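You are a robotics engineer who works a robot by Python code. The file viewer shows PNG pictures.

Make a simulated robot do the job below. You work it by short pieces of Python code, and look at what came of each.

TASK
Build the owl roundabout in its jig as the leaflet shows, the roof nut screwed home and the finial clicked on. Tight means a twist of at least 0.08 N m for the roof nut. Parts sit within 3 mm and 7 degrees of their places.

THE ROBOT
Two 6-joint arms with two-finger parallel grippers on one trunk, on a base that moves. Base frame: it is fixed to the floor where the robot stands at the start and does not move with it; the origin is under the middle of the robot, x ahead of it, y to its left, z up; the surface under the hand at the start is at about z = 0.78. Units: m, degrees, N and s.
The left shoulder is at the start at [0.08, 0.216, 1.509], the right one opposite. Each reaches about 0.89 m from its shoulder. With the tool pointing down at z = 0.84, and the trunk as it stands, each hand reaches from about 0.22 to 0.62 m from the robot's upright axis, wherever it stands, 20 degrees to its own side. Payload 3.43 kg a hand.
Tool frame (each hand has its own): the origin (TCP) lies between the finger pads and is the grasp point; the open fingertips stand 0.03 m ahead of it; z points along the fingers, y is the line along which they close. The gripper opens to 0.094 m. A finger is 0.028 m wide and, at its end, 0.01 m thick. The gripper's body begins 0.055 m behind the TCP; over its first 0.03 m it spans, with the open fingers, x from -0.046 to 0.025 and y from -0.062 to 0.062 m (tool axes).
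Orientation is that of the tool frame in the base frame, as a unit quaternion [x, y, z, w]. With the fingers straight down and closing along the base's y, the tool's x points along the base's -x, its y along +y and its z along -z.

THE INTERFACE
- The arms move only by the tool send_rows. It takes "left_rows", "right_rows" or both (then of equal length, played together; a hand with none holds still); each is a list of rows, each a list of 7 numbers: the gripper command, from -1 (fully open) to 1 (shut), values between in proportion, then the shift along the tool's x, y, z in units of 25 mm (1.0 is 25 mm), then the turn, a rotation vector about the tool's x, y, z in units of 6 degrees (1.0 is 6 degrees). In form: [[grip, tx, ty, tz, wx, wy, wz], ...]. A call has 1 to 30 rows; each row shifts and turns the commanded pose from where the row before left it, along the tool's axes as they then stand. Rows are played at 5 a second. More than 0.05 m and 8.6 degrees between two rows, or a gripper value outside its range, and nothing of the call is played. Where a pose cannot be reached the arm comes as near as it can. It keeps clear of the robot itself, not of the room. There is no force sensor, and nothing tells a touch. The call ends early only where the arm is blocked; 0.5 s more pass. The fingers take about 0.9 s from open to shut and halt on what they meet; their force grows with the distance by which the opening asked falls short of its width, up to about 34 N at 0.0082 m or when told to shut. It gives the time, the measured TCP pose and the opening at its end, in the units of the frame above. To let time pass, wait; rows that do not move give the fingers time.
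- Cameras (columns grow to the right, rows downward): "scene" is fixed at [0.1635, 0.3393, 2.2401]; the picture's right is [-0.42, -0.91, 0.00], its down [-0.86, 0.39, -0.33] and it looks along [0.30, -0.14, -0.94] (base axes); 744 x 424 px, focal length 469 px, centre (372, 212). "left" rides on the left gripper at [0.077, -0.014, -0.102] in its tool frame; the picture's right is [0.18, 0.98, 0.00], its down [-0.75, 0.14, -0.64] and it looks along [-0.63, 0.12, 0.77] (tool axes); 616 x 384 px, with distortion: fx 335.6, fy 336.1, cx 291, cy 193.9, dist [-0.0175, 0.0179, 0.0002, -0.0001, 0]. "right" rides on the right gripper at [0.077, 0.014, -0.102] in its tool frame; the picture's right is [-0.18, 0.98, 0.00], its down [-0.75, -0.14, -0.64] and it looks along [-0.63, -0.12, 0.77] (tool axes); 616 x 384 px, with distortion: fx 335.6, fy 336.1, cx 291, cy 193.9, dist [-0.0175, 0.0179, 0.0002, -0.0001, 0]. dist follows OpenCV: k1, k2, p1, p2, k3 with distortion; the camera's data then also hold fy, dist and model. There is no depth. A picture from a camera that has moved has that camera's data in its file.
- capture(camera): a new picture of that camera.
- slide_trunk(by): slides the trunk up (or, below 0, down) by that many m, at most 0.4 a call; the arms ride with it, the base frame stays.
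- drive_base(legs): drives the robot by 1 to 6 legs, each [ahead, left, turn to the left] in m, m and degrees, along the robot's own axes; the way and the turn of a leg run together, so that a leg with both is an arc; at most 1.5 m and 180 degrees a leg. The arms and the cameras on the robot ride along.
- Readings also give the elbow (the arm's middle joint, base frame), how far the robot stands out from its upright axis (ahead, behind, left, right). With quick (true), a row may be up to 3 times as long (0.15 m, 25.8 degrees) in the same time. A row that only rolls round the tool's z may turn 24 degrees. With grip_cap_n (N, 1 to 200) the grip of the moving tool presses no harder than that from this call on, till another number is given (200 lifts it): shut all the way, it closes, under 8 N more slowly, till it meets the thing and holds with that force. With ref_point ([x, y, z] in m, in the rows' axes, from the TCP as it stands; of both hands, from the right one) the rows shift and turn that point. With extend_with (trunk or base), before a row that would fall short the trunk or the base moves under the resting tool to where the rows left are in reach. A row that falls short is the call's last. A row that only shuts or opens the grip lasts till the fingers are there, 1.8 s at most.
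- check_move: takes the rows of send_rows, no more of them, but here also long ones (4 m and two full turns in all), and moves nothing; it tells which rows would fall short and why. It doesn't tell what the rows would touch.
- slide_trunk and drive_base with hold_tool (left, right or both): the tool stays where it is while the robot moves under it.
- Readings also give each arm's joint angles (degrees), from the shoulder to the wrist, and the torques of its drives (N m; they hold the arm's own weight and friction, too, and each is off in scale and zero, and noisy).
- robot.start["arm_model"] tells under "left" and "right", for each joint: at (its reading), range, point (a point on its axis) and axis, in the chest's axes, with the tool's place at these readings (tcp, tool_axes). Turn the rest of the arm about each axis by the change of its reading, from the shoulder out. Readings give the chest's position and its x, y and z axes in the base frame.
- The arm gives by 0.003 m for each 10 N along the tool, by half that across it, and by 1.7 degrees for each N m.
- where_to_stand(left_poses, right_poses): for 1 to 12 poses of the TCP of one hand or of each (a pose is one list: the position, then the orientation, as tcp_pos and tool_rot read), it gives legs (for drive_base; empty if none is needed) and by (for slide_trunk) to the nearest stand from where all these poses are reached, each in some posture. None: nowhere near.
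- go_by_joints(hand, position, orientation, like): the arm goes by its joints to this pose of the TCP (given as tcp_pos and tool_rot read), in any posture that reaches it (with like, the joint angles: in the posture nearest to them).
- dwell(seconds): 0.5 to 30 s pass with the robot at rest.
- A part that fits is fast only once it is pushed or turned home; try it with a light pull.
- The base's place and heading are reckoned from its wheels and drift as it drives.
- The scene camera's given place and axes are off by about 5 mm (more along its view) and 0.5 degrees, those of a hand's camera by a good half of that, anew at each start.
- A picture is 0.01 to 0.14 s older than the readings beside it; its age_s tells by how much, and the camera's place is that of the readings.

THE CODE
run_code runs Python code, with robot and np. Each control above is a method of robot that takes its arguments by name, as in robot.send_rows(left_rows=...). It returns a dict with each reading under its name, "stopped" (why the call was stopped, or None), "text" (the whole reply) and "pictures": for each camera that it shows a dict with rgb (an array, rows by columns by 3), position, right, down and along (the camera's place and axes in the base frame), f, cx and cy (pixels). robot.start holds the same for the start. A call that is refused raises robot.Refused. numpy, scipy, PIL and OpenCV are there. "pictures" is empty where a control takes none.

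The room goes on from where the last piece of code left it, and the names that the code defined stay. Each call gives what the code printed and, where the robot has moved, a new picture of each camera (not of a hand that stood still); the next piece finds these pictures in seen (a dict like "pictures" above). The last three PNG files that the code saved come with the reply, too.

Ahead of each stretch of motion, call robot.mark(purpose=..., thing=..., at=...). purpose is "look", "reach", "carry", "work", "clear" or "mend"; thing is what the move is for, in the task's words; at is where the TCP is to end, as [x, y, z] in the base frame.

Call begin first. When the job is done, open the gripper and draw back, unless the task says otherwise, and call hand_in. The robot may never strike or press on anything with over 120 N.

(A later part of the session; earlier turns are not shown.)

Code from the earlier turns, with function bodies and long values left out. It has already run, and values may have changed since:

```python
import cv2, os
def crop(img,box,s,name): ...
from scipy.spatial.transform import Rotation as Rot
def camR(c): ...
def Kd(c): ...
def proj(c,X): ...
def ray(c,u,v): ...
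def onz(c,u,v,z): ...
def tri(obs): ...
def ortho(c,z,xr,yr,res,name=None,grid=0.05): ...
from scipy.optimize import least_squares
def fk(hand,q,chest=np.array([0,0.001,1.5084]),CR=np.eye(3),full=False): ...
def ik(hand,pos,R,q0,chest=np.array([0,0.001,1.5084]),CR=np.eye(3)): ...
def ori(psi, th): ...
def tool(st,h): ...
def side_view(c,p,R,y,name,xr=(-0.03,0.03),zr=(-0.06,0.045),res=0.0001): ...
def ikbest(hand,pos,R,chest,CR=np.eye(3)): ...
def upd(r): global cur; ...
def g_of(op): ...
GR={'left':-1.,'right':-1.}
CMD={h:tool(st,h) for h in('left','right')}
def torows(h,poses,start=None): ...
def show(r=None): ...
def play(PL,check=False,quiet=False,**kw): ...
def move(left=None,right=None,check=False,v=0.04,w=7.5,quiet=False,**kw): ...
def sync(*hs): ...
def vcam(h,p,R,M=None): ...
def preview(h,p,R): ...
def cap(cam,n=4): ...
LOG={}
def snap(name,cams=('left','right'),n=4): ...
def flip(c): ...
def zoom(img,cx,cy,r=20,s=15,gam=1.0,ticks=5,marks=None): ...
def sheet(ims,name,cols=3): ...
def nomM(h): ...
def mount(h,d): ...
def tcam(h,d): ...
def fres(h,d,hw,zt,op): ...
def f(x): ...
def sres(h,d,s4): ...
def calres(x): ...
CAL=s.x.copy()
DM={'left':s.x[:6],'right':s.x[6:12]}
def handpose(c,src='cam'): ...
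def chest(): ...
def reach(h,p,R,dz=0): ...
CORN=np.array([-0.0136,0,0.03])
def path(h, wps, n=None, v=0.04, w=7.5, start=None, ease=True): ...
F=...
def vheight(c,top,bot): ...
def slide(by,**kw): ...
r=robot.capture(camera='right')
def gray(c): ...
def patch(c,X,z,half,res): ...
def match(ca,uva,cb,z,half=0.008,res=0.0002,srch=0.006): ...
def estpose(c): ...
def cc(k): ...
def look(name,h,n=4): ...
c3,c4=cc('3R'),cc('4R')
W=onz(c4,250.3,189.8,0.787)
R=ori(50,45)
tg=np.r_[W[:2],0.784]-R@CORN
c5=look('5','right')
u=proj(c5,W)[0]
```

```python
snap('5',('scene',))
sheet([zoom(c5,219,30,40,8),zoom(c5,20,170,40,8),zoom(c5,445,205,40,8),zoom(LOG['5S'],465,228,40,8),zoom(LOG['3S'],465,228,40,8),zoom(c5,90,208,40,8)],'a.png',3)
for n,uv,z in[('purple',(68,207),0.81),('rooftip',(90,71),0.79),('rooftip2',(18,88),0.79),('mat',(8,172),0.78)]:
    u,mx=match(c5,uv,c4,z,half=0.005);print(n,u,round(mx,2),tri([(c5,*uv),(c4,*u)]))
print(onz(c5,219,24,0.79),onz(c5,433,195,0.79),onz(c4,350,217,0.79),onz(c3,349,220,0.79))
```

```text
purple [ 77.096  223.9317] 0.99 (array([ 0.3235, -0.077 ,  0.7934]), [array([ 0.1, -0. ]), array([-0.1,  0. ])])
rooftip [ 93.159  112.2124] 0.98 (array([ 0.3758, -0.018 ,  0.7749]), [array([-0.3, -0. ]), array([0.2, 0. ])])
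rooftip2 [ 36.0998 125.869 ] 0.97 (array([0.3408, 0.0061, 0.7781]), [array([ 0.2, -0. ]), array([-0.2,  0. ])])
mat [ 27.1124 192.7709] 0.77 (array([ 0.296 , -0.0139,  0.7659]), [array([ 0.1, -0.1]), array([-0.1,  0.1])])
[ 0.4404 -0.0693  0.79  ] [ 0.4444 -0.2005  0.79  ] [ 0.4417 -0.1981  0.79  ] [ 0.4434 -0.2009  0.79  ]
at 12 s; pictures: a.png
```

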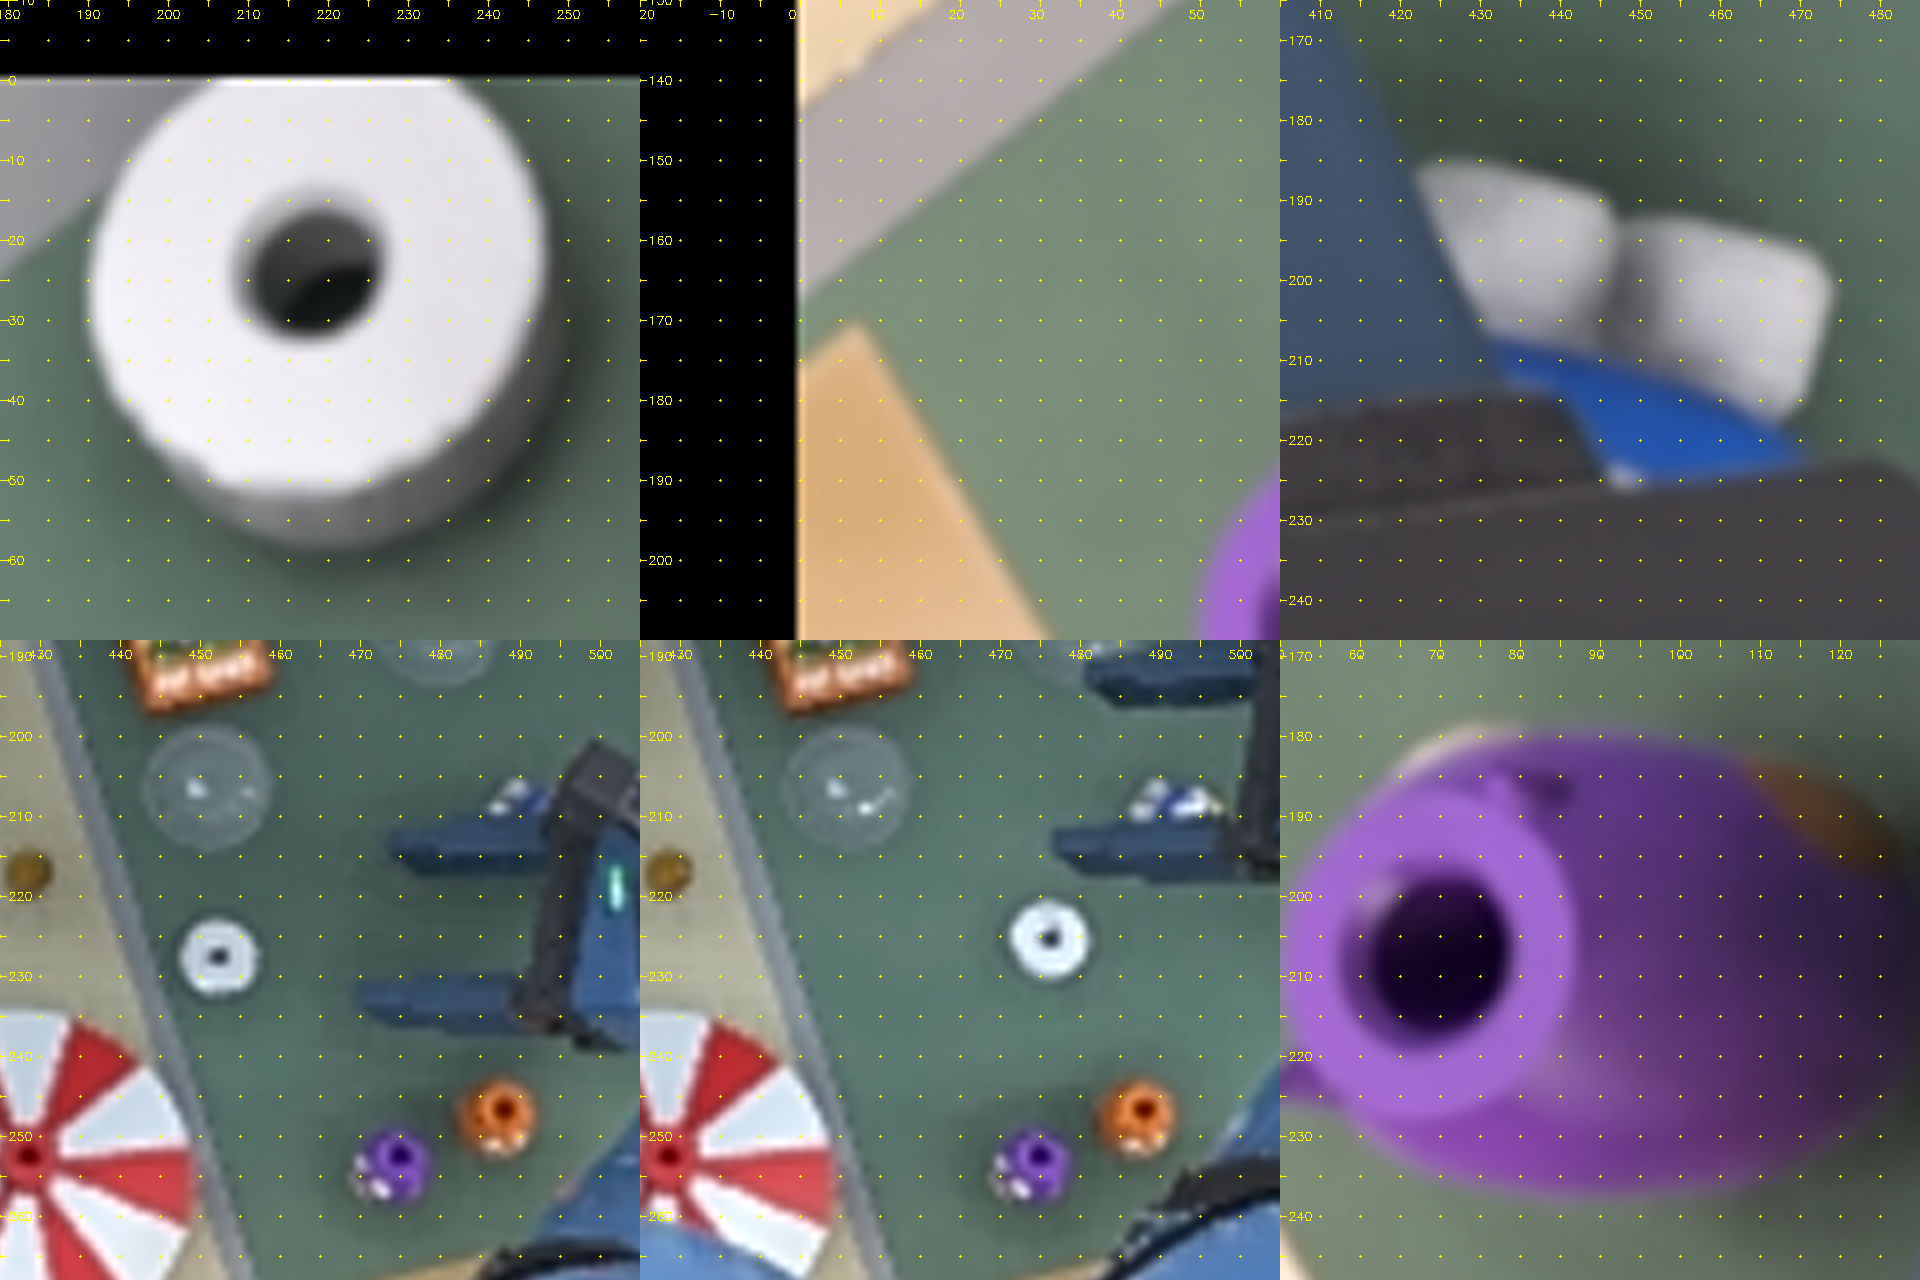

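```python
def BA(obs,sp=0.5,sr=0.06,spx=0.4,fitmount=False,planes=None,init=None):
    # obs: {feature:{key:(u,v)}}
    keys=sorted({k for o in obs.values() for k in o});fs=list(obs)
    base={k:estpose(LOG[k]) for k in keys}
    X0=np.array([init[f] if init and f in init else tri([(cc(k),*uv) for k,uv in obs[f].items()])[0] for f in fs])
    nk=len(keys)
    def cams(x):
        cal=x[-18:] if fitmount else CAL;out={}
        for i,k in enumerate(keys):
            h=LOG[k]['cam'];d=x[6*i:6*i+6];p=base[k][0]+d[:3]/1000;R=Rot.from_rotvec(np.radians(d[3:])).as_matrix()@base[k][1]
            out[k]=vcam(h,p,R,{h:mount(h,cal[:6] if h=='left' else cal[6:12])});out[k]['p']=p;out[k]['R']=R
        return out
    def f(x):
        C=cams(x);X=x[6*nk:6*nk+3*len(fs)].reshape(-1,3)/1000
        r=[(proj(C[k],X[j])[0]-uv)/spx for j,ft in enumerate(fs) for k,uv in obs[ft].items()]
        r.append((x[:6*nk].reshape(-1,6)/[sp,sp,sp,sr,sr,sr]).ravel())
        for pl in planes or []:
            z=X[[fs.index(a) for a in pl],2]*1000;r.append((z-z.mean())/0.2)
        if fitmount: r.append(calres(x[-18:]))
        return np.concatenate(r)
    x0=np.r_[np.zeros(6*nk),X0.ravel()*1000,CAL if fitmount else []]
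    s=least_squares(f,x0,loss='soft_l1',f_scale=2)
    sd=np.sqrt(np.diag(np.linalg.pinv(s.jac.T@s.jac)));C=cams(s.x);out={}
    for j,ft in enumerate(fs):
        X=s.x[6*nk+3*j:6*nk+3*j+3]/1000;out[ft]=X
        print(ft,X,'sd',sd[6*nk+3*j:6*nk+3*j+3].round(1),{k:tuple((proj(C[k],X)[0]-uv).round(1).tolist()) for k,uv in obs[ft].items()})
    for i,k in enumerate(keys): print(k,s.x[6*i:6*i+6].round(2))
    if fitmount: print('cal',s.x[-18:].round(2))
    return out,C,s.x[-18:]
OBS={'mat':{'3R':(87,197.8),'4R':(26.8,190.8),'5R':(7,170)},'purple':{'4R':(77.1,223.9),'5R':(68,207)},'wash0':{'3R':(267.8,198),'4R':(250.3,189.8)}}
for k,o in F.items(): OBS[k]={'1R':o[1],'3R':o[2]}
OBS['boxc']={'3R':(375.8,79),'4R':(388.8,35)};OBS['boxb']={'3R':(374.5,87),'4R':(385,48.5)}
for n,uv in[('r1',(90,71)),('r2',(18,88))]:
    u4,m4=match(c5,uv,c4,0.785,half=0.005);u3,m3=match(c5,uv,c3,0.785,half=0.005);print(m4,m3)
    OBS[n]={'5R':uv,'4R':tuple(u4),'3R':tuple(u3)}
_=BA(OBS,planes=[list(F)+['boxc'],['mat','boxb']],fitmount=True)
print('dome',onz(c4,302,37,0.785),onz(c3,309,76,0.785),'roof',onz(c3,100,72,0.79))
```

```text
0.9812334179878235 0.9595907926559448
0.9720577001571655 0.9640305638313293
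mat [ 0.3025 -0.021   0.7756] sd [1.5 2.  2.5] {'3R': (-0.0, 0.2), '4R': (-0.1, 0.1), '5R': (0.1, -0.2)}
purple [ 0.3315 -0.0862  0.8077] sd [4.  4.5 7.1] {'4R': (0.0, -0.0), '5R': (-0.0, 0.0)}
wash0 [ 0.4123 -0.1414  0.7769] sd [0.9 2.  8.2] {'3R': (0.1, -0.2), '4R': (-0.1, 0.1)}
chest [ 0.571  -0.1252  0.7955] sd [0.7 0.5 1. ] {'1R': (-0.0, -0.1), '3R': (0.1, -0.1)}
eyeA [ 0.5838 -0.1318  0.7955] sd [0.7 0.5 1. ] {'1R': (-0.1, 0.1), '3R': (-0.1, 0.0)}
eyeB [ 0.5853 -0.1238  0.7956] sd [0.7 0.5 1. ] {'1R': (0.1, 0.0), '3R': (0.0, 0.1)}
moon [ 0.5899 -0.1443  0.7955] sd [0.8 0.5 1. ] {'1R': (-0.1, 0.2), '3R': (-0.1, -0.1)}
flower [ 0.5614 -0.1066  0.7956] sd [0.6 0.5 1. ] {'1R': (0.1, -0.2), '3R': (0.1, 0.0)}
boxc [ 0.5343 -0.1449  0.7955] sd [0.6 0.5 1. ] {'3R': (0.0, 0.2), '4R': (-0.0, -0.2)}
boxb [ 0.5367 -0.1441  0.7756] sd [1.2 0.8 2.5] {'3R': (-0.4, -0.2), '4R': (0.3, 0.1)}
r1 [ 0.3765 -0.0209  0.778 ] sd [0.7 2.1 2.6] {'5R': (-0.1, 0.2), '4R': (-0.1, -0.1), '3R': (0.4, -0.2)}
r2 [ 0.3441 -0.0023  0.7861] sd [1.  2.2 2.3] {'5R': (0.0, -0.2), '4R': (0.1, 0.1), '3R': (-0.2, 0.2)}
1R [ 0.02  0.03  0.02 -0.   -0.    0.  ]
3R [-0.31  0.2  -0.29  0.01  0.02  0.02]
4R [ 0.08 -0.64  0.27 -0.01 -0.   -0.  ]
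5R [ 0.21  0.33 -0.    0.   -0.   -0.02]
cal [  0.93  -1.81   1.09   0.24  -0.14  -0.27   0.25   2.71  -0.22   0.13   0.03  -0.23  13.54  94.04  24.46 -62.81  21.07  38.32]
dome [ 0.5056 -0.1008  0.785 ] [ 0.5077 -0.1005  0.785 ] roof [0.3938 0.0395 0.79  ]
at 12 s; pictures: none, as the robot has not moved
```

```python
W=onz(c5,218.3,22.8,0.786);print(W)
R=ori(60,45);tg=np.r_[W[:2],0.779]-R@CORN
robot.mark(purpose='reach',thing='washer',at=list(tg))
p0=CMD['right'][0]
move(right=[((p0+tg)/2+[0,0,0.016],ori(56,45),g_of(0.05)),(tg+[0,0,0.012],R),(tg,R,g_of(0.05),0.007)],v=0.02)
c6=look('6','right')
u=proj(c6,W)[0];print(u)
sheet([zoom(c6,*u,80,6,marks=[u])],'a.png',1)
```

```text
[ 0.4415 -0.0657  0.786 ]
left tcp [0.6513 0.6879 1.0085] err mm [-0.9 -0.4 -0.7] deg [0. 0. 0.] open 0.0937 q [27.4, 17.6, 0.0, 97.3, 0.0, -114.8, -27.4] tau [0.86, 14.64, -1.13, 5.65, -0.07, -0.08, -0.2]
right tcp [ 0.4364 -0.0745  0.8112] err mm [0.7 1.3 1.4] deg [0.   0.05 0.14] open 0.0499 q [45.9, 13.6, 0.0, 55.2, 39.3, -92.3, 56.5] tau [-0.3, 10.18, -0.45, 4.0, -0.43, 0.08, -0.1]
t 13.9 stopped None chest [0.1021, 0.363, 1.4487] base [0.1045, 0.3621, -10.9]
6R est-cmd mm [1.2 0.8 1.4] cam/tcp/fk [array([ 1.5,  0. , -0.5]), array([-0.5,  0.5, -0. ]), array([-1.1, -0.5,  0.5])]
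[289.092  165.5317]
at 14 s; pictures: scene, right, a.png
```

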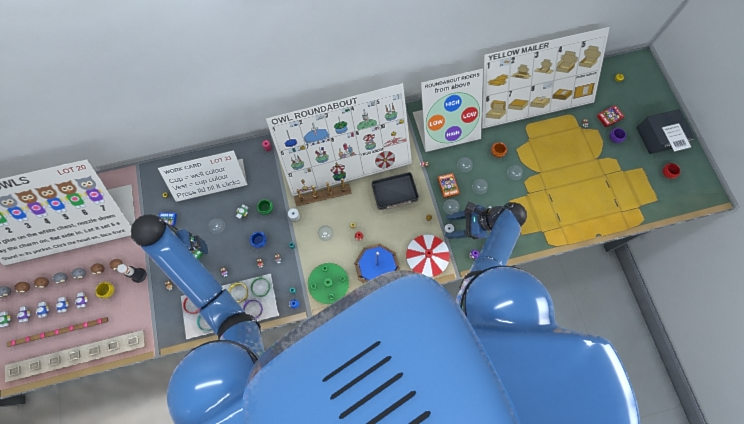

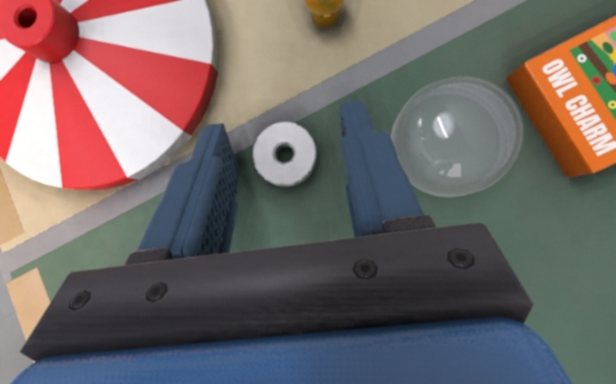

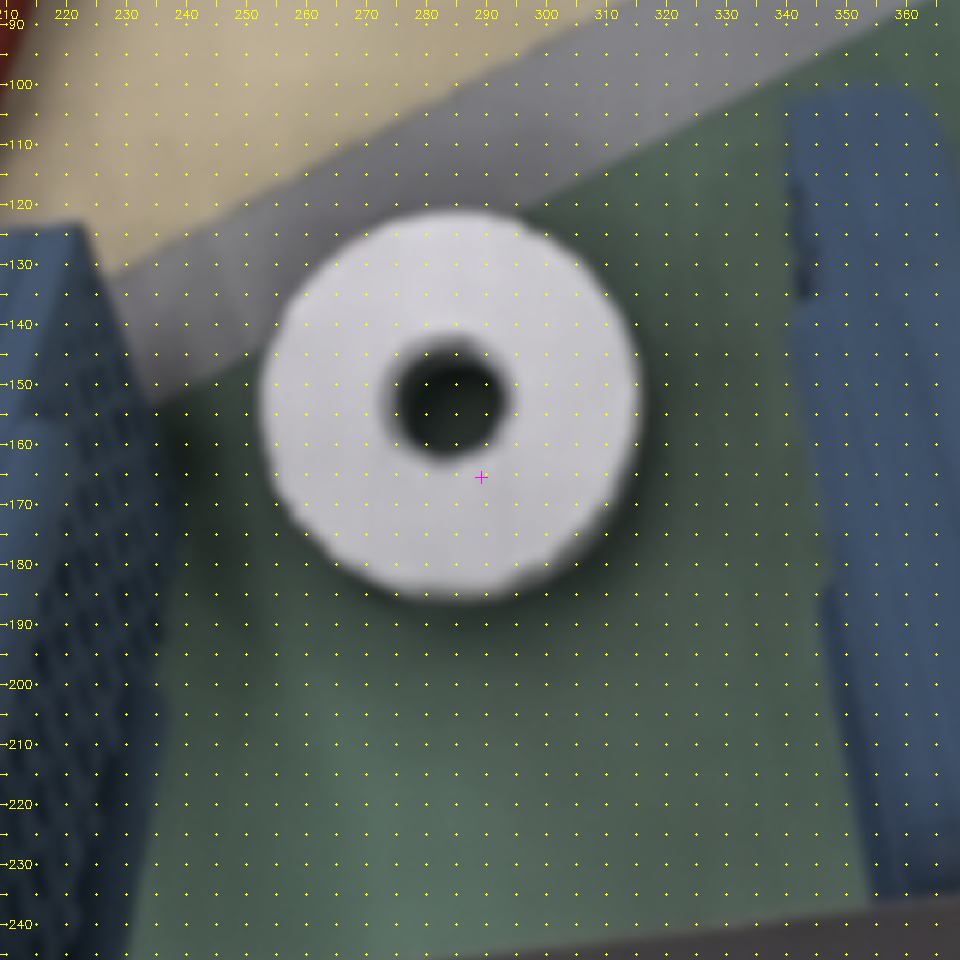

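```python
sheet([zoom(c6,20,275,25,12),zoom(c6,568,170,25,12),zoom(c6,510,80,25,12),zoom(c6,25,17,25,12),zoom(c6,210,75,25,12),zoom(c6,130,180,25,12)],'a.png',3)
for ft in('mat','boxc','boxb','r1','r2'): print(ft,proj(c6,_[0][ft]))
print(tri([(c5,218.3,22.8),(c6,283.6,152.7)]))
snap('6',('scene',));sheet([zoom(LOG['6S'],472,230,40,10)],'b.png',1)
```

```text
mat [[ 36.7697 263.8526]]
boxc [[597.8857 172.7344]]
boxb [[565.7984 174.5997]]
r1 [[139.8654 178.2853]]
r2 [[ 62.2821 186.8627]]
(array([ 0.4438, -0.0563,  0.7734]), [array([-1.2,  0.4]), array([ 1.3, -0.3])])
at 14 s; pictures: a.png, b.png
```

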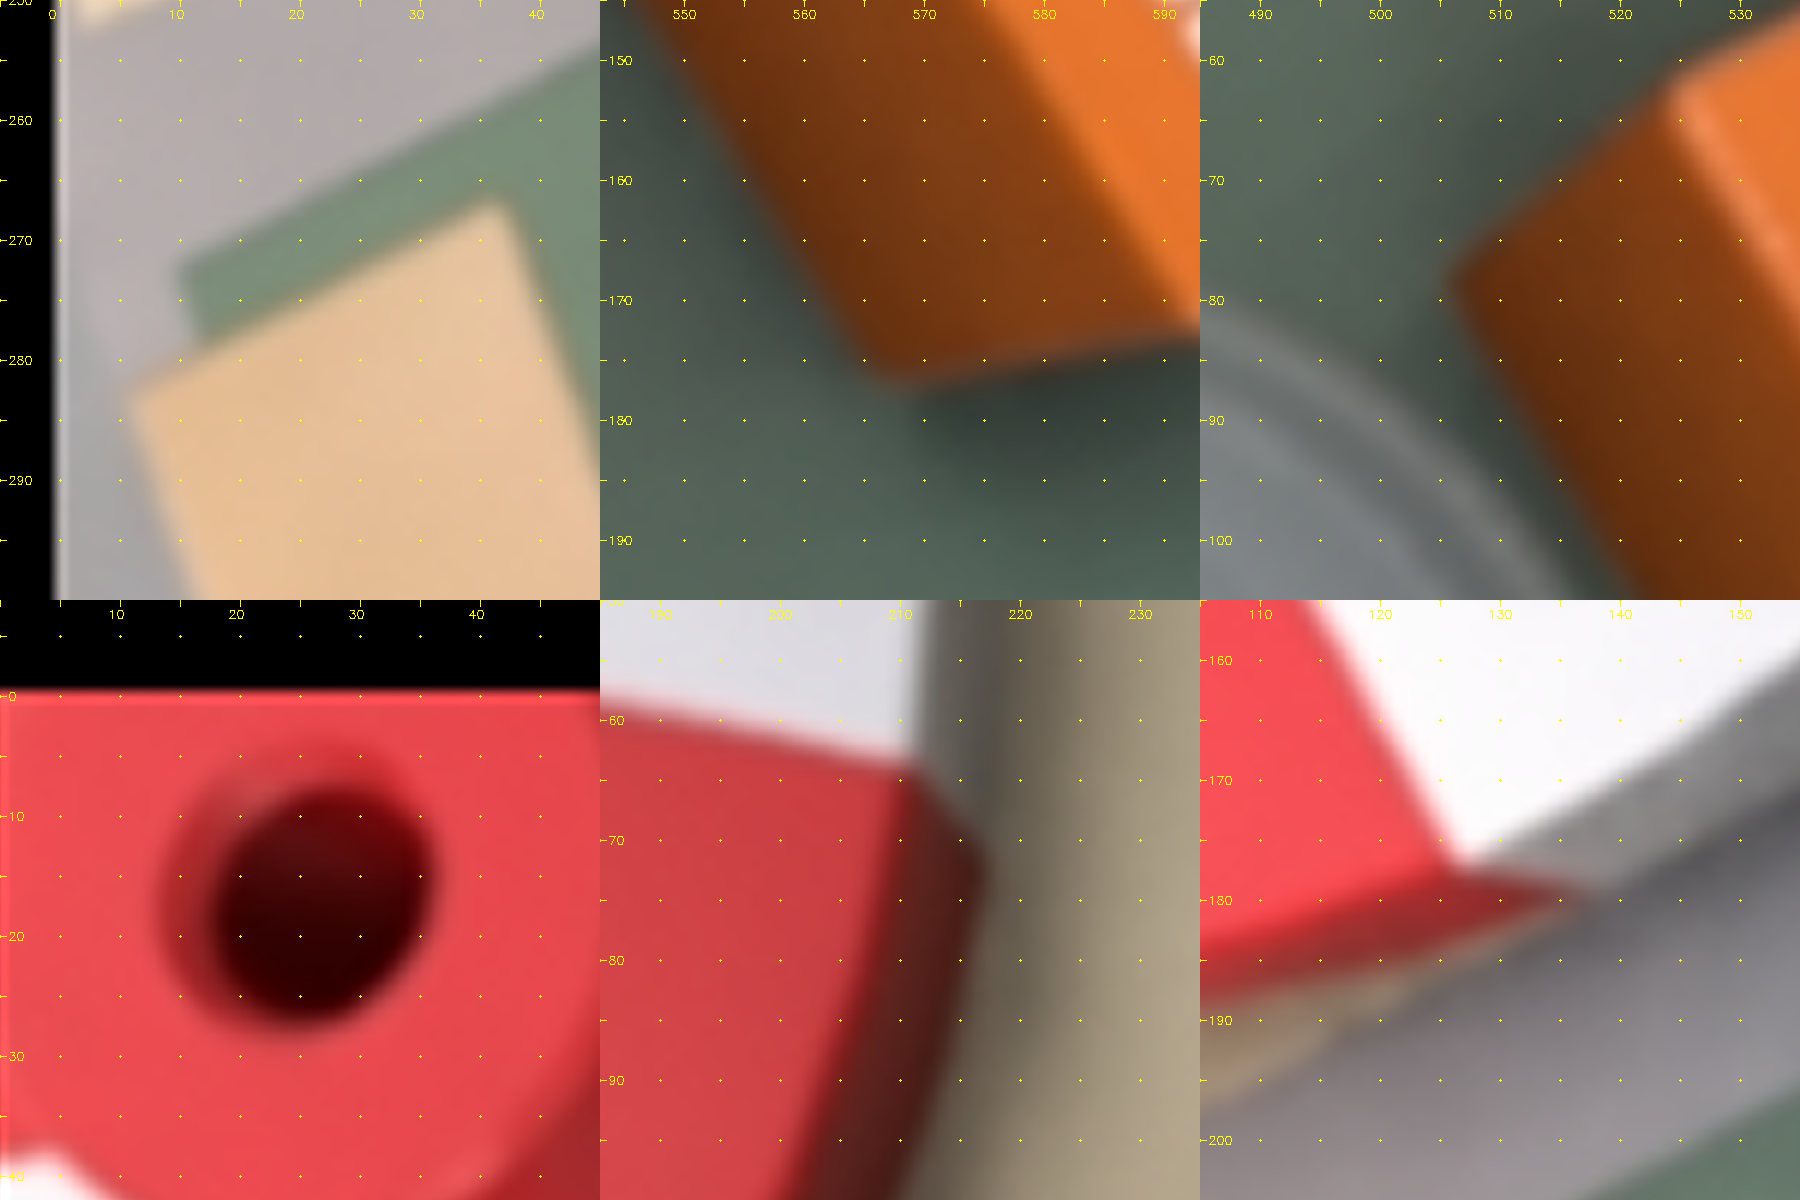

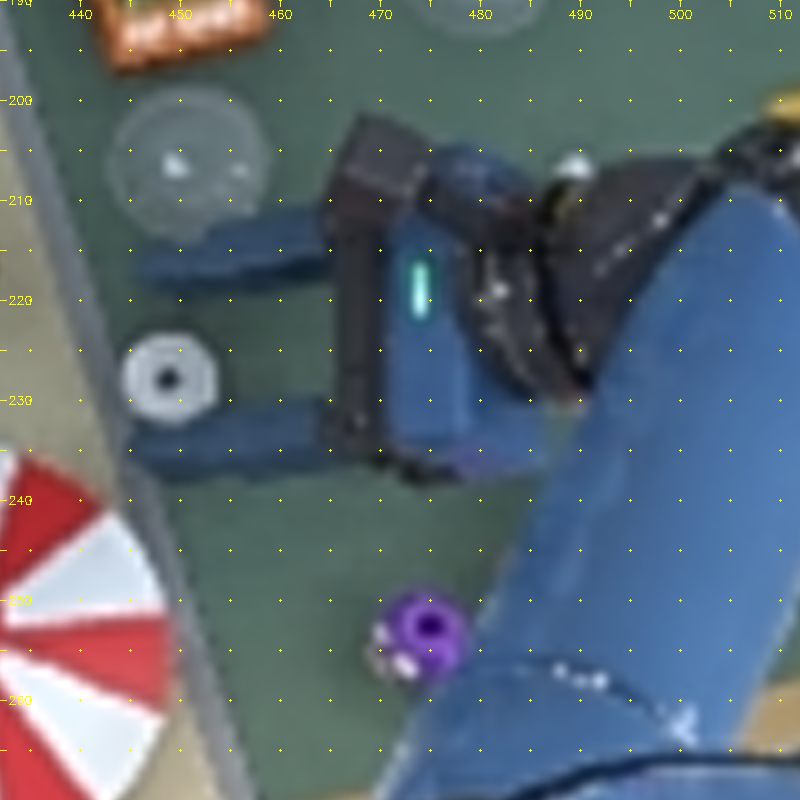

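```python
OBS['mat']['6R']=(36.5,266.3);OBS['boxb']['6R']=(566.3,177.6)
for k in('r1','r2','wash0','purple'): OBS.pop(k)
sheet([zoom(c,*proj(c,X)[0],15,14) for X in([0.3765,-0.0209,0.787],onz(c6,211,63.8,0.787)) for c in(c3,c4,c5)],'a.png',3)
for n,uv in[('r1',(126.7,177)),('r3',(211.3,63.8))]:
    OBS[n]={'6R':uv}
    for k in('3R','4R','5R'):
        u,m=match(c6,uv,cc(k),0.787,half=0.003);print(n,k,u,m)
        if m>0.9 and u[1]>5: OBS[n][k]=tuple(u)
res,C,cal=BA(OBS,planes=[list(F)+['boxc'],['mat','boxb']],fitmount=True)
print(C['6R']['p']+C['6R']['R']@CORN)
```

```text
r1 3R [133.1758 132.5181] 0.9659837484359741
r1 4R [ 82.0818 107.9891] 0.9669158458709717
r1 5R [75.6936 63.7454] 0.9550327062606812
r3 3R [171.4223  59.6183] 0.9860466718673706
r3 4R [130.2033  16.3545] 0.9934150576591492
r3 5R [136.0437 -63.6652] 0.0
mat [ 0.3032 -0.0225  0.7773] sd [0.8 0.9 1.3] {'3R': (0.1, 0.3), '4R': (-0.0, 0.1), '5R': (-0.1, -0.3), '6R': (0.0, -0.0)}
chest [ 0.5708 -0.1255  0.7954] sd [0.6 0.5 1. ] {'1R': (-0.0, -0.1), '3R': (0.1, -0.1)}
eyeA [ 0.5837 -0.1321  0.7954] sd [0.7 0.5 1. ] {'1R': (-0.1, 0.1), '3R': (-0.1, -0.0)}
eyeB [ 0.5852 -0.124   0.7954] sd [0.7 0.5 1. ] {'1R': (0.1, -0.0), '3R': (0.0, 0.1)}
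moon [ 0.5897 -0.1445  0.7954] sd [0.7 0.5 1. ] {'1R': (-0.1, 0.1), '3R': (-0.1, -0.1)}
flower [ 0.5612 -0.1068  0.7954] sd [0.6 0.5 1. ] {'1R': (0.1, -0.2), '3R': (0.1, 0.0)}
boxc [ 0.5342 -0.145   0.7954] sd [0.6 0.4 1. ] {'3R': (0.0, 0.1), '4R': (-0.0, -0.1)}
boxb [ 0.5356 -0.1447  0.7774] sd [0.7 0.5 1.3] {'3R': (-0.5, 0.0), '4R': (0.4, 0.2), '6R': (0.0, -0.1)}
r1 [ 0.3755 -0.0203  0.7872] sd [0.5 0.9 1.3] {'6R': (-0.1, 0.1), '3R': (0.1, -0.3), '4R': (-0.0, -0.1), '5R': (0.0, 0.2)}
r3 [ 0.4423 -0.0029  0.7885] sd [0.3 1.3 1.8] {'6R': (0.1, -0.1), '3R': (0.1, 0.0), '4R': (-0.2, 0.1)}
1R [-0.09  0.05 -0.01  0.    0.   -0.01]
3R [-0.4   0.11 -0.49 -0.    0.02  0.01]
4R [-0.07 -0.73  0.29 -0.    0.   -0.  ]
5R [ 0.04  0.24  0.01  0.    0.   -0.01]
6R [ 0.56  0.2   0.17 -0.   -0.01  0.01]
cal [  1.09  -1.87   1.01   0.23  -0.17  -0.28   0.41   2.78  -0.3    0.14  -0.    -0.22  13.56  94.14  24.46 -62.83  21.12  38.42]
[ 0.4432 -0.0647  0.7806]
at 14 s; pictures: a.png
```

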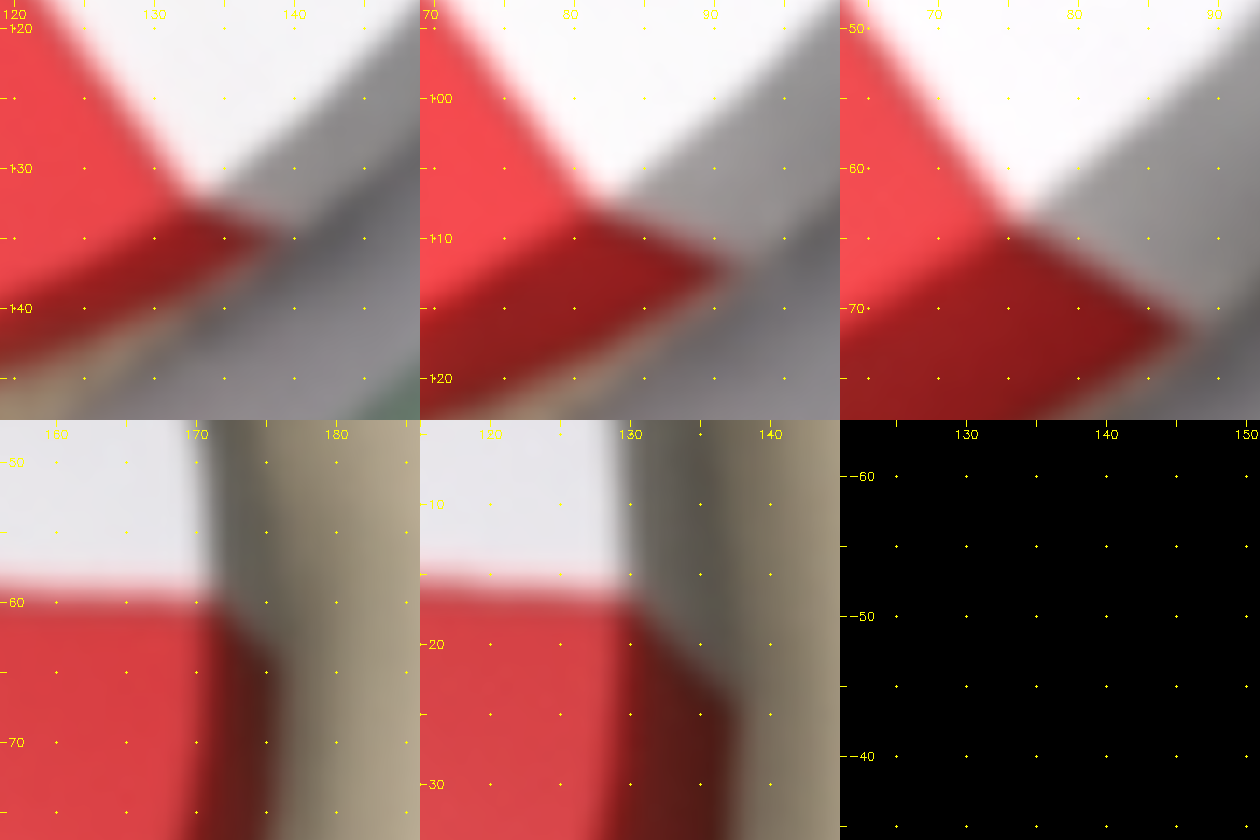

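```python
CAL=cal.copy();DM={'left':CAL[:6],'right':CAL[6:12]}
from scipy.ndimage import map_coordinates,gaussian_filter1d
def lin(c): return (c['rgb']/255.)**2.2
def edgefit(c,X,r0,z,band=0.002,sign=0,angs=None,ch=None,n=72,fixr=None,ret=False):
    # fits a level circle at height z to the strongest radial edge; sign=+1: brighter outside
    I=lin(c);I=I.mean(2) if ch is None else I@np.array(ch,float)
    X=np.array(X[:2],float)
    for it in range(3):
        A=np.radians(np.arange(n)*360/n if angs is None else angs);rs=np.arange(r0-band,r0+band,0.00005);pts=[];wt=[]
        for a in A:
            uv=proj(c,np.c_[X[0]+rs*np.cos(a),X[1]+rs*np.sin(a),np.full(len(rs),z)])
            if uv.min()<1 or uv[:,0].max()>614 or uv[:,1].max()>382: continue
            g=gaussian_filter1d(map_coordinates(I,[uv[:,1],uv[:,0]],order=3 if it==9 else 1),6,order=1,mode='nearest')
            g=np.abs(g) if sign==0 else g*sign;i=np.argmax(g)
            if 2<i<len(rs)-3: pts.append(X+rs[i]*np.array([np.cos(a),np.sin(a)]));wt.append(g[i])
        pts=np.array(pts)
        s=least_squares(lambda x:(np.linalg.norm(pts-x[:2]/1000,axis=1)*1000-(x[2] if fixr is None else fixr*1000)),np.r_[X,r0]*1000,loss='cauchy',f_scale=0.15)
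        X=s.x[:2]/1000;r0=s.x[2]/1000 if fixr is None else fixr;band=max(band*0.7,0.0008)
    rms=np.median(np.abs(s.fun))
    return np.r_[X,z],r0,rms
def circ(c,X,r,n=60):
    a=np.linspace(0,2*np.pi,n);return proj(c,np.array(X)+r*np.c_[np.cos(a),np.sin(a),0*a])
for k,uv in(('3R',(268,198)),('4R',(250.3,189.8)),('5R',(218.3,22.8)),('6R',(283.6,152.7))):
    c=cc(k)
    for z in(0.786,):
        X=onz(c,*uv,z);print(k,edgefit(c,X,0.015,z,sign=-1),edgefit(c,X,0.005,z,sign=1))
```

```text
3R (array([ 0.4135, -0.1433,  0.786 ]), np.float64(0.014801488051037693), np.float64(0.10012607883814795)) (array([ 0.4133, -0.1434,  0.786 ]), np.float64(0.00478718194628265), np.float64(0.08614918444151964))
4R (array([ 0.4134, -0.1429,  0.786 ]), np.float64(0.01469884601797779), np.float64(0.07879939017882798)) (array([ 0.4133, -0.1431,  0.786 ]), np.float64(0.004812490488029984), np.float64(0.13289425985181325))
5R (array([ 0.441 , -0.0661,  0.786 ]), np.float64(0.014788281025328538), np.float64(0.07993077831042861)) (array([ 0.4411, -0.0656,  0.786 ]), np.float64(0.0052559464759816465), np.float64(0.06118589413751163))
6R (array([ 0.443 , -0.0593,  0.786 ]), np.float64(0.01457553682998888), np.float64(0.07455338553167667)) (array([ 0.443 , -0.0591,  0.786 ]), np.float64(0.005166990842925716), np.float64(0.08005324495956456))
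at 14 s; pictures: none, as the robot has not moved
```

```python
CMD['right']=LOG['6R']['cmd']
off=c6['p']-CMD['right'][0]
R=ori(60,45);tg=np.array([0.443-0.0005,-0.0592-0.0003,0.7813])-R@CORN
robot.mark(purpose='reach',thing='washer',at=list(tg))
def grip(h,g,cap=None,rows=1):
    kw={'grip_cap_n':cap} if cap else {}
    return play({h:[(CMD[h][0],CMD[h][1],g)]*rows},**kw)
p0=CMD['right'][0]
play({'right':[(p0+[0,0,0.003],R,GR['right']),(tg+[0,0,0.0005],R,GR['right']),(tg,R,GR['right']),(tg,R,1.0)]},grip_cap_n=12)
c7=look('7','right')
sheet([zoom(c7,289,165,60,8)],'a.png',1)
```

```text
left tcp [0.6506 0.6883 1.0102] err mm [-1.6  0.   1. ] deg [0. 0. 0.] open 0.0937 q [27.4, 17.6, 0.0, 97.3, 0.0, -114.9, -27.4] tau [1.08, 14.95, -1.05, 6.2, -0.11, -0.2, -0.13]
right tcp [ 0.4379 -0.0721  0.8108] err mm [ 1.2 -2.6 -1.3] deg [-0.05  0.01  0.01] open 0.0282 q [45.3, 12.6, 0.0, 56.8, 39.4, -92.2, 57.4] tau [-2.45, 9.77, -0.45, 4.63, 0.64, -0.18, 0.01]
t 16.8 stopped None chest [0.1033, 0.3631, 1.4486] base [0.1044, 0.3621, -10.9]
7R est-cmd mm [ 1.7 -1.  -1.1] cam/tcp/fk [array([ 1.1,  0.7, -0.3]), array([-0.5, -1.5, -0.3]), array([-0.7,  0.8,  0.6])]
at 17 s; pictures: scene, right, a.png
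```

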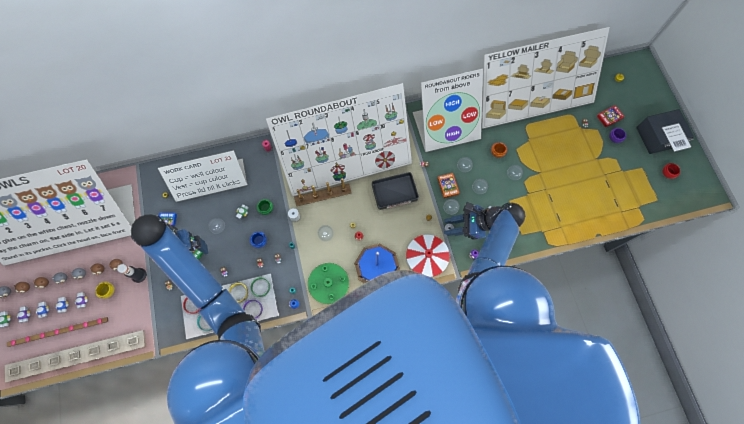

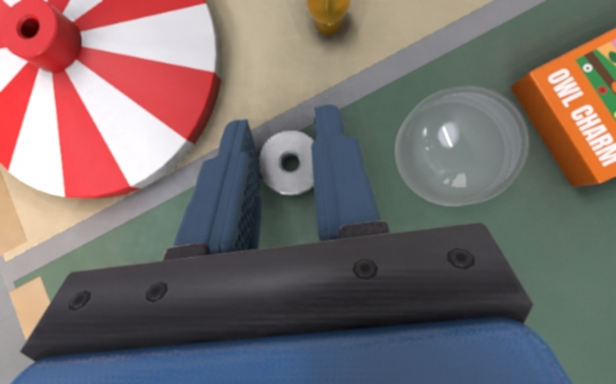

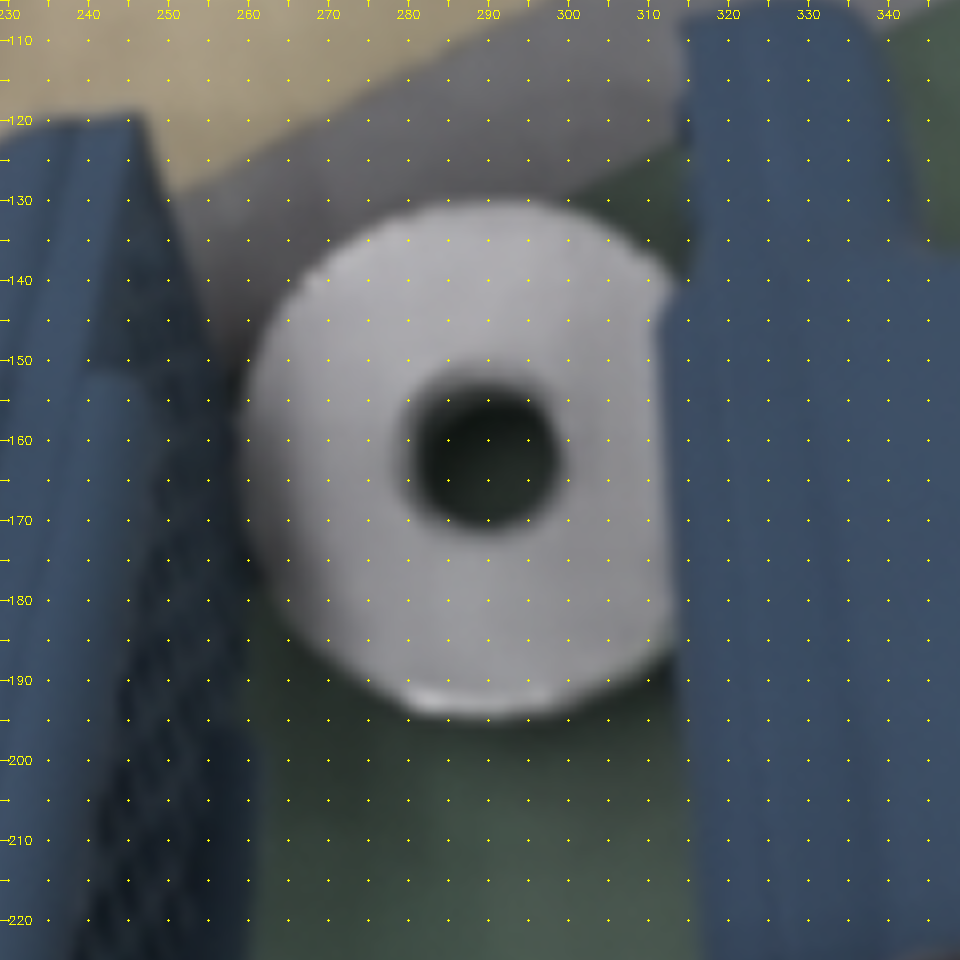

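```python
X,r,_r=edgefit(c7,onz(c7,289,161.5,0.785),0.0052,0.785,sign=1);X2,r2,_r=edgefit(c7,X,0.0149,0.785,sign=-1,angs=np.r_[20:110:4,200:290:4]);print(X,r,X2,r2)
HW=c7['R'].T@(X-c7['p']);print('washer top centre in tool',HW,'up in tool',c7['R'].T@[0,0,1])
c1=cc('1R');S1=LOG['1S'];S0=LOG['0S'];cl4=cc('4L');cl1=cc('1L')
sheet([zoom(c1,583,19,20,12),zoom(c1,530,58,20,12),zoom(c1,345,98,20,12),zoom(cl1,4,64,20,12),zoom(S1,293,213,10,24),zoom(S1,297,199,10,24),zoom(S1,348,188,10,24),zoom(S0,377,260,10,24),zoom(S1,451,184,15,16),zoom(LOG['3S'],460,278,10,24),zoom(S1,165,194,10,24),zoom(cl4,328,249,10,24)],'a.png',4)
```

```text
[ 0.4441 -0.0596  0.785 ] 0.005145954895733819 [ 0.4441 -0.06    0.785 ] 0.01496172808939648
washer top centre in tool [-0.0096 -0.0006  0.0272] up in tool [ 0.7055  0.0008 -0.7087]
at 17 s; pictures: a.png
```

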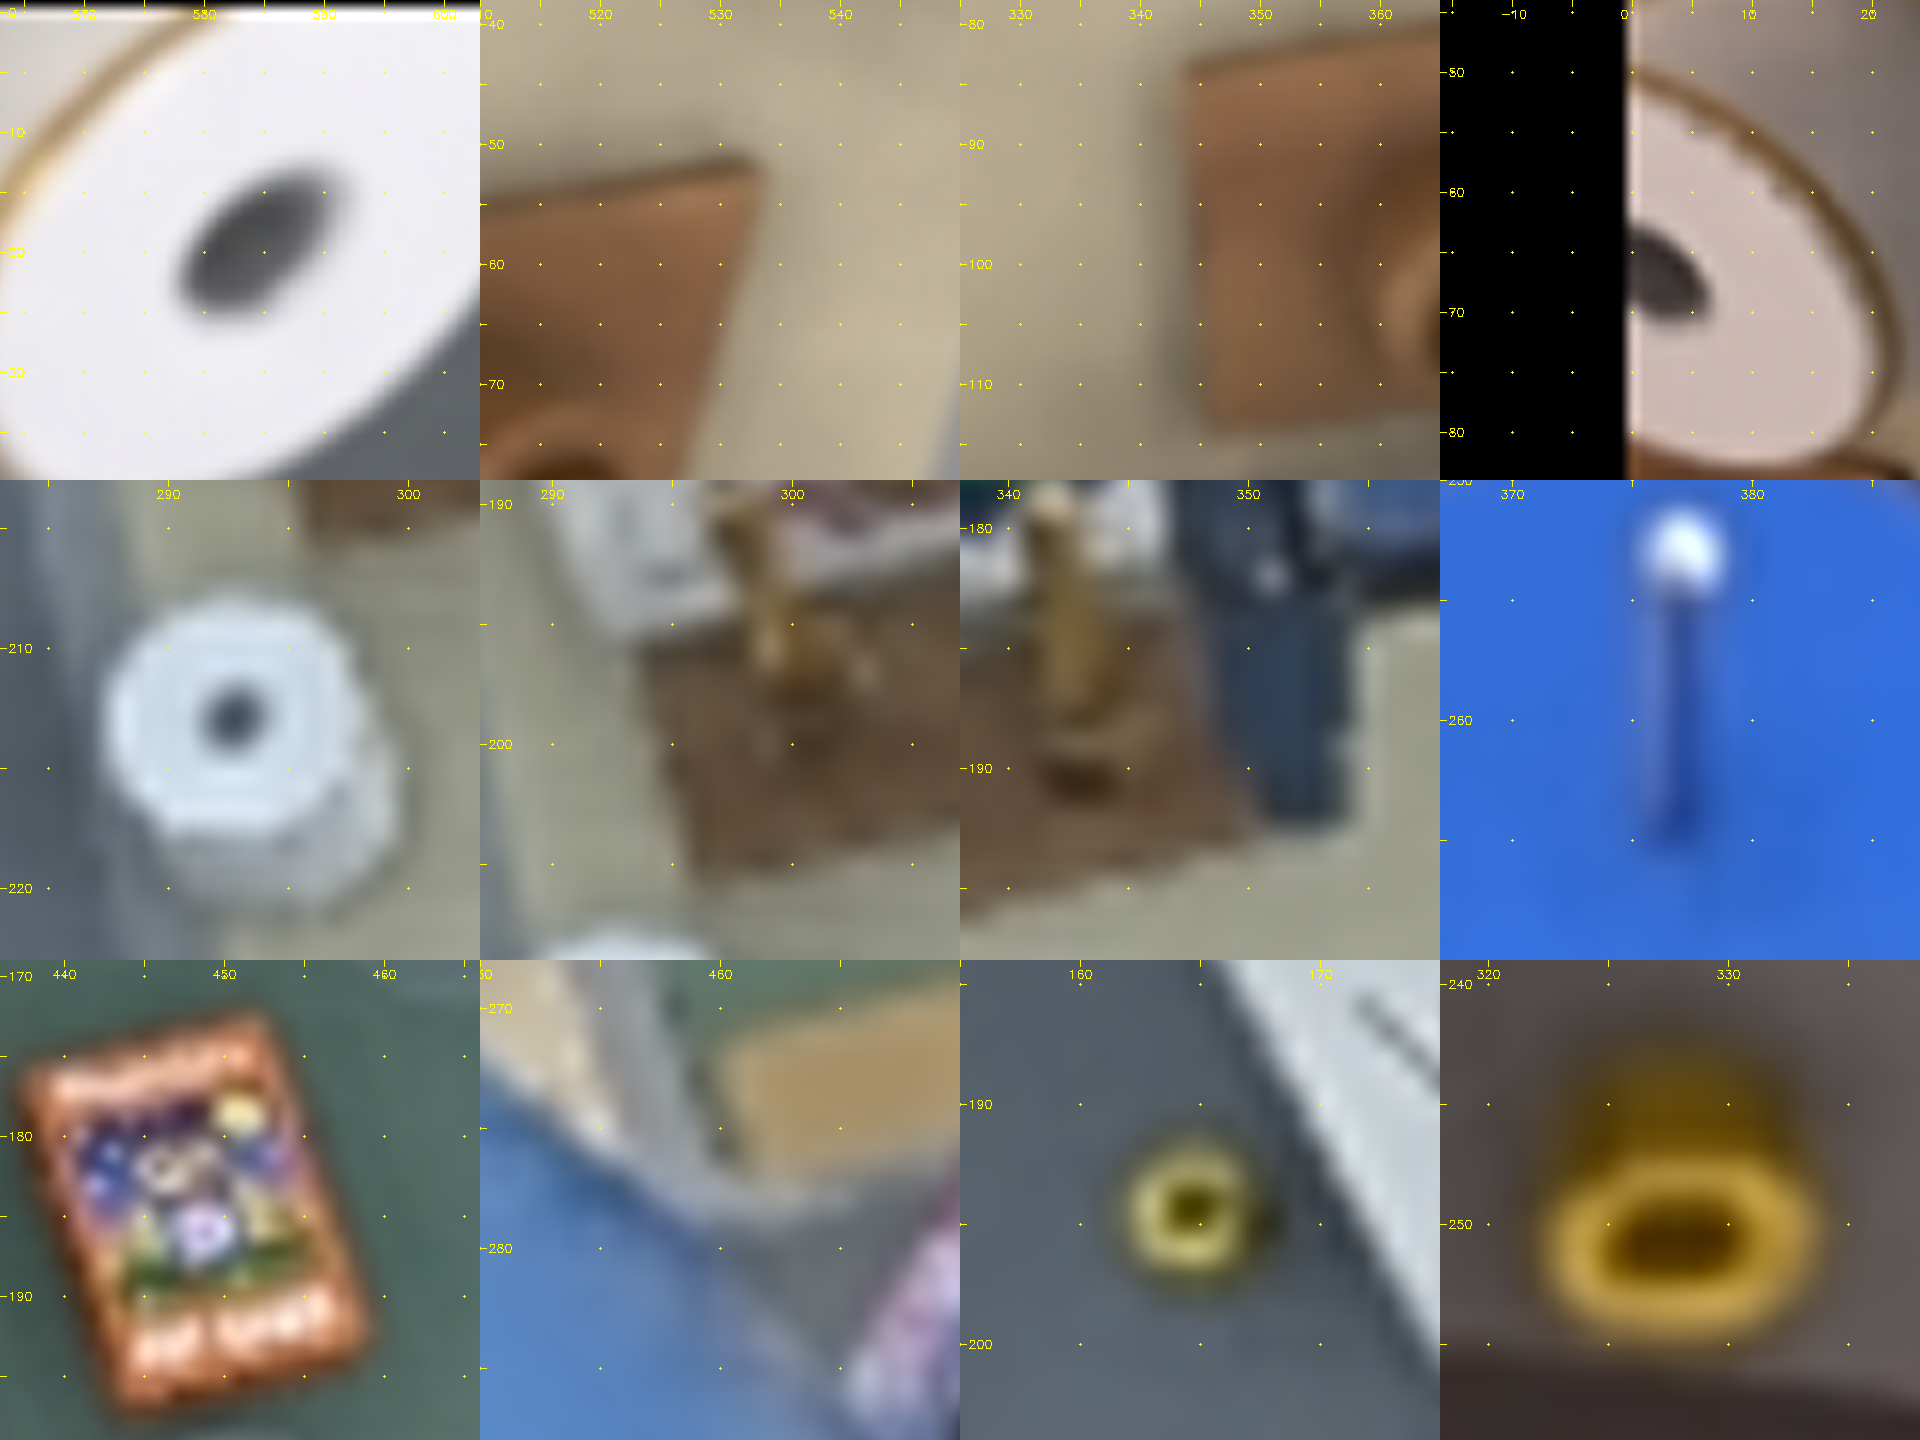

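```python
ZT=0.778
drum,e=tri([(c1,584.8,19.2),(cl1,1.8,66.5)]);print('drum top',drum,e)
PT=[(drum,(292.8,212.9)),(onz(c1,533.8,52.3,ZT+.003),(296,206)),(onz(c1,343.8,83.8,ZT+.003),(350.5,193.2)),(res['chest'],(448.7,185.8)),(res['moon'],(450.9,178.5)),(res['mat'],(460,271.2)),([0.4134,-0.143,0.785],(476.4,225.3)),(onz(cl4,328,250.8,ZT+.01),(164.6,194.5))]
def scam(x):
    c=dict(S0);c['position']=S0['position']+x[:3]/1000;A=camR(S0)@Rot.from_rotvec(np.radians(x[3:])).as_matrix().T;c['right'],c['down'],c['along']=A;return c
s=least_squares(lambda x:np.r_[np.concatenate([proj(scam(x),X)[0]-uv for X,uv in PT])/.4,x[:3]/15,x[3:]/1],np.zeros(6));print(s.x,s.fun*.4)
SC1=scam(s.x)
for zb in(0.798,0.803):
    B=onz(SC1,376.7,264.6,zb);print('shaft foot',B,'top',vheight(SC1,B,(377.3,252.6)))
SP=dict(deck=(328.1,282,0.80),teal1=(292,290,0.81),teal2=(291.4,244.5,0.81),blue=(293.4,303,0.81),red=(358.8,234.5,0.81),yel1=(352.7,224.6,0.79),yel2=(164.6,194.5,0.79),purple=(475,252.5,0.81),orange=(488,246.6,0.81),roof=(428.6,252.5,0.83),fin=(428.6,216.8,0.80),pink=(266,144,0.82),nut=(620,77,0.80))
POS={k:onz(SC1,*v) for k,v in SP.items()}
for k,v in POS.items(): print(k,v)
```

```text
drum top [0.6961 0.3791 0.8166] [array([0. , 0.1]), array([-0. , -0.1])]
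[-20.4885   7.7096   3.2884   0.5342   0.0967  -0.7778] [-0.0557  0.2923 -0.1776 -0.04    0.9599 -0.4261  0.0402 -0.2543  0.178   0.0214 -0.4793  0.4012 -0.263  -0.1501 -0.1591  0.1733 -0.5464  0.2056  0.0877
  0.2137  0.0387 -0.3111]
shaft foot [0.432  0.2062 0.798 ] top [0.4314 0.2049 0.9531]
shaft foot [0.431  0.2066 0.803 ] top [0.4304 0.2054 0.9576]
deck [0.4468 0.3658 0.8   ]
teal1 [0.4696 0.4754 0.81  ]
teal2 [0.6037 0.4227 0.81  ]
blue [0.4312 0.4864 0.81  ]
red [0.5419 0.2167 0.81  ]
yel1 [0.5863 0.2187 0.79  ]
yel2 [0.9514 0.7404 0.79  ]
purple [ 0.3321 -0.0872  0.81  ]
orange [ 0.3312 -0.1334  0.81  ]
roof [0.391  0.0481 0.83  ]
fin [ 0.5015 -0.0133  0.8   ]
pink [0.963  0.3672 0.82  ]
nut [ 0.6748 -0.878   0.8   ]
at 17 s; pictures: none, as the robot has not moved
```

```python
for dz in(0,-0.04):
  for psi in(-85,-100,-115,-130,-145):
    R=ori(psi,45)
    print(dz,psi,[reach('left',np.array(p)-R@CORN,R,dz) for p in[(0.447,0.366,0.785),(0.431,0.206,0.985),(0.431,0.206,0.81),(0.696,0.379,0.785)]])
for psi in(55,65,75):
    R=ori(psi,45);print(psi,[reach('right',np.array(p)-R@CORN,R) for p in[(0.41,0.17,0.985),(0.431,0.206,0.985),(0.431,0.206,0.80)]])
```

```text
0 -85 [[array([  0., -18.,   0.,  90.,  48., -67.,  88.])], [array([-35., -11.,   0., 121.,  28., -75., 142.])], [array([-35., -10.,   0.,  88.,  38., -48., 122.])], [array([  8.,  27.,   0.,  34.,  51., -65.,  74.])]]
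0 -100 [[array([  2., -12.,   0.,  85.,  46., -79.,  77.])], [array([-30.,  -6.,   0., 116.,  38., -85., 126.])], [array([-30.,  -5.,   0.,  84.,  44., -61., 104.])], []]
0 -115 [[array([  1.,  -6.,   0.,  79.,  43., -89.,  68.])], [array([-27.,  -0.,   0., 110.,  44., -96., 113.])], [array([-27.,   1.,   0.,  77.,  46., -73.,  90.])], []]
0 -130 [[array([ -2.,   1.,   0.,  73.,  39., -96.,  59.])], [array([ -26.,    6.,    0.,  103.,   47., -105.,  102.])], [array([-26.,   8.,   0.,  68.,  45., -83.,  78.])], []]
0 -145 [[array([  -6.,    6.,    0.,   66.,   34., -102.,   50.])], [array([ -27.,   12.,    0.,   95.,   48., -114.,   91.])], [array([-27.,  16.,   0.,  58.,  43., -90.,  67.])], []]
-0.04 -85 [[array([  0., -20.,   0.,  99.,  46., -72.,  93.])], [array([-35.,  -9.,   0., 127.,  27., -81., 145.])], [array([-35., -11.,   0.,  97.,  34., -53., 128.])], [array([  8.,  21.,   0.,  52.,  47., -73.,  84.])]]
-0.04 -100 [[array([  2., -14.,   0.,  95.,  45., -84.,  83.])], [array([-30.,  -4.,   0., 122.,  38., -91., 130.])], [array([-30.,  -7.,   0.,  93.,  42., -66., 110.])], [array([  8.,  33.,   0.,  33.,  46., -78.,  68.])]]
-0.04 -115 [[array([  1.,  -8.,   0.,  89.,  43., -94.,  73.])], [array([ -27.,    2.,    0.,  115.,   45., -101.,  118.])], [array([-27.,  -1.,   0.,  86.,  45., -78.,  96.])], []]
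-0.04 -130 [[array([  -2.,   -2.,    0.,   83.,   40., -102.,   64.])], [array([ -26.,    8.,    0.,  108.,   49., -110.,  107.])], [array([-26.,   6.,   0.,  78.,  45., -88.,  84.])], []]
-0.04 -145 [[array([  -6.,    4.,    0.,   77.,   36., -109.,   54.])], [], [array([-27.,  13.,   0.,  69.,  43., -96.,  73.])], []]
55 [[array([ 17., -24.,   0., 131.,  45., -97., 107.])], [array([  6., -23.,   0., 130.,  42., -90., 115.])], [array([  6., -20.,   0.,  95.,  47., -66.,  92.])]]
65 [[array([  17.,  -19.,    0.,  128.,   47., -105.,  101.])], [array([  7., -18.,   0., 127.,  45., -98., 108.])], [array([  7., -16.,   0.,  92.,  47., -75.,  85.])]]
75 [[array([  17.,  -15.,    0.,  124.,   48., -112.,   96.])], [array([   7.,  -14.,    0.,  123.,   47., -106.,  102.])], [array([  7., -12.,   0.,  88.,  45., -83.,  78.])]]
at 17 s; pictures: none, as the robot has not moved
```

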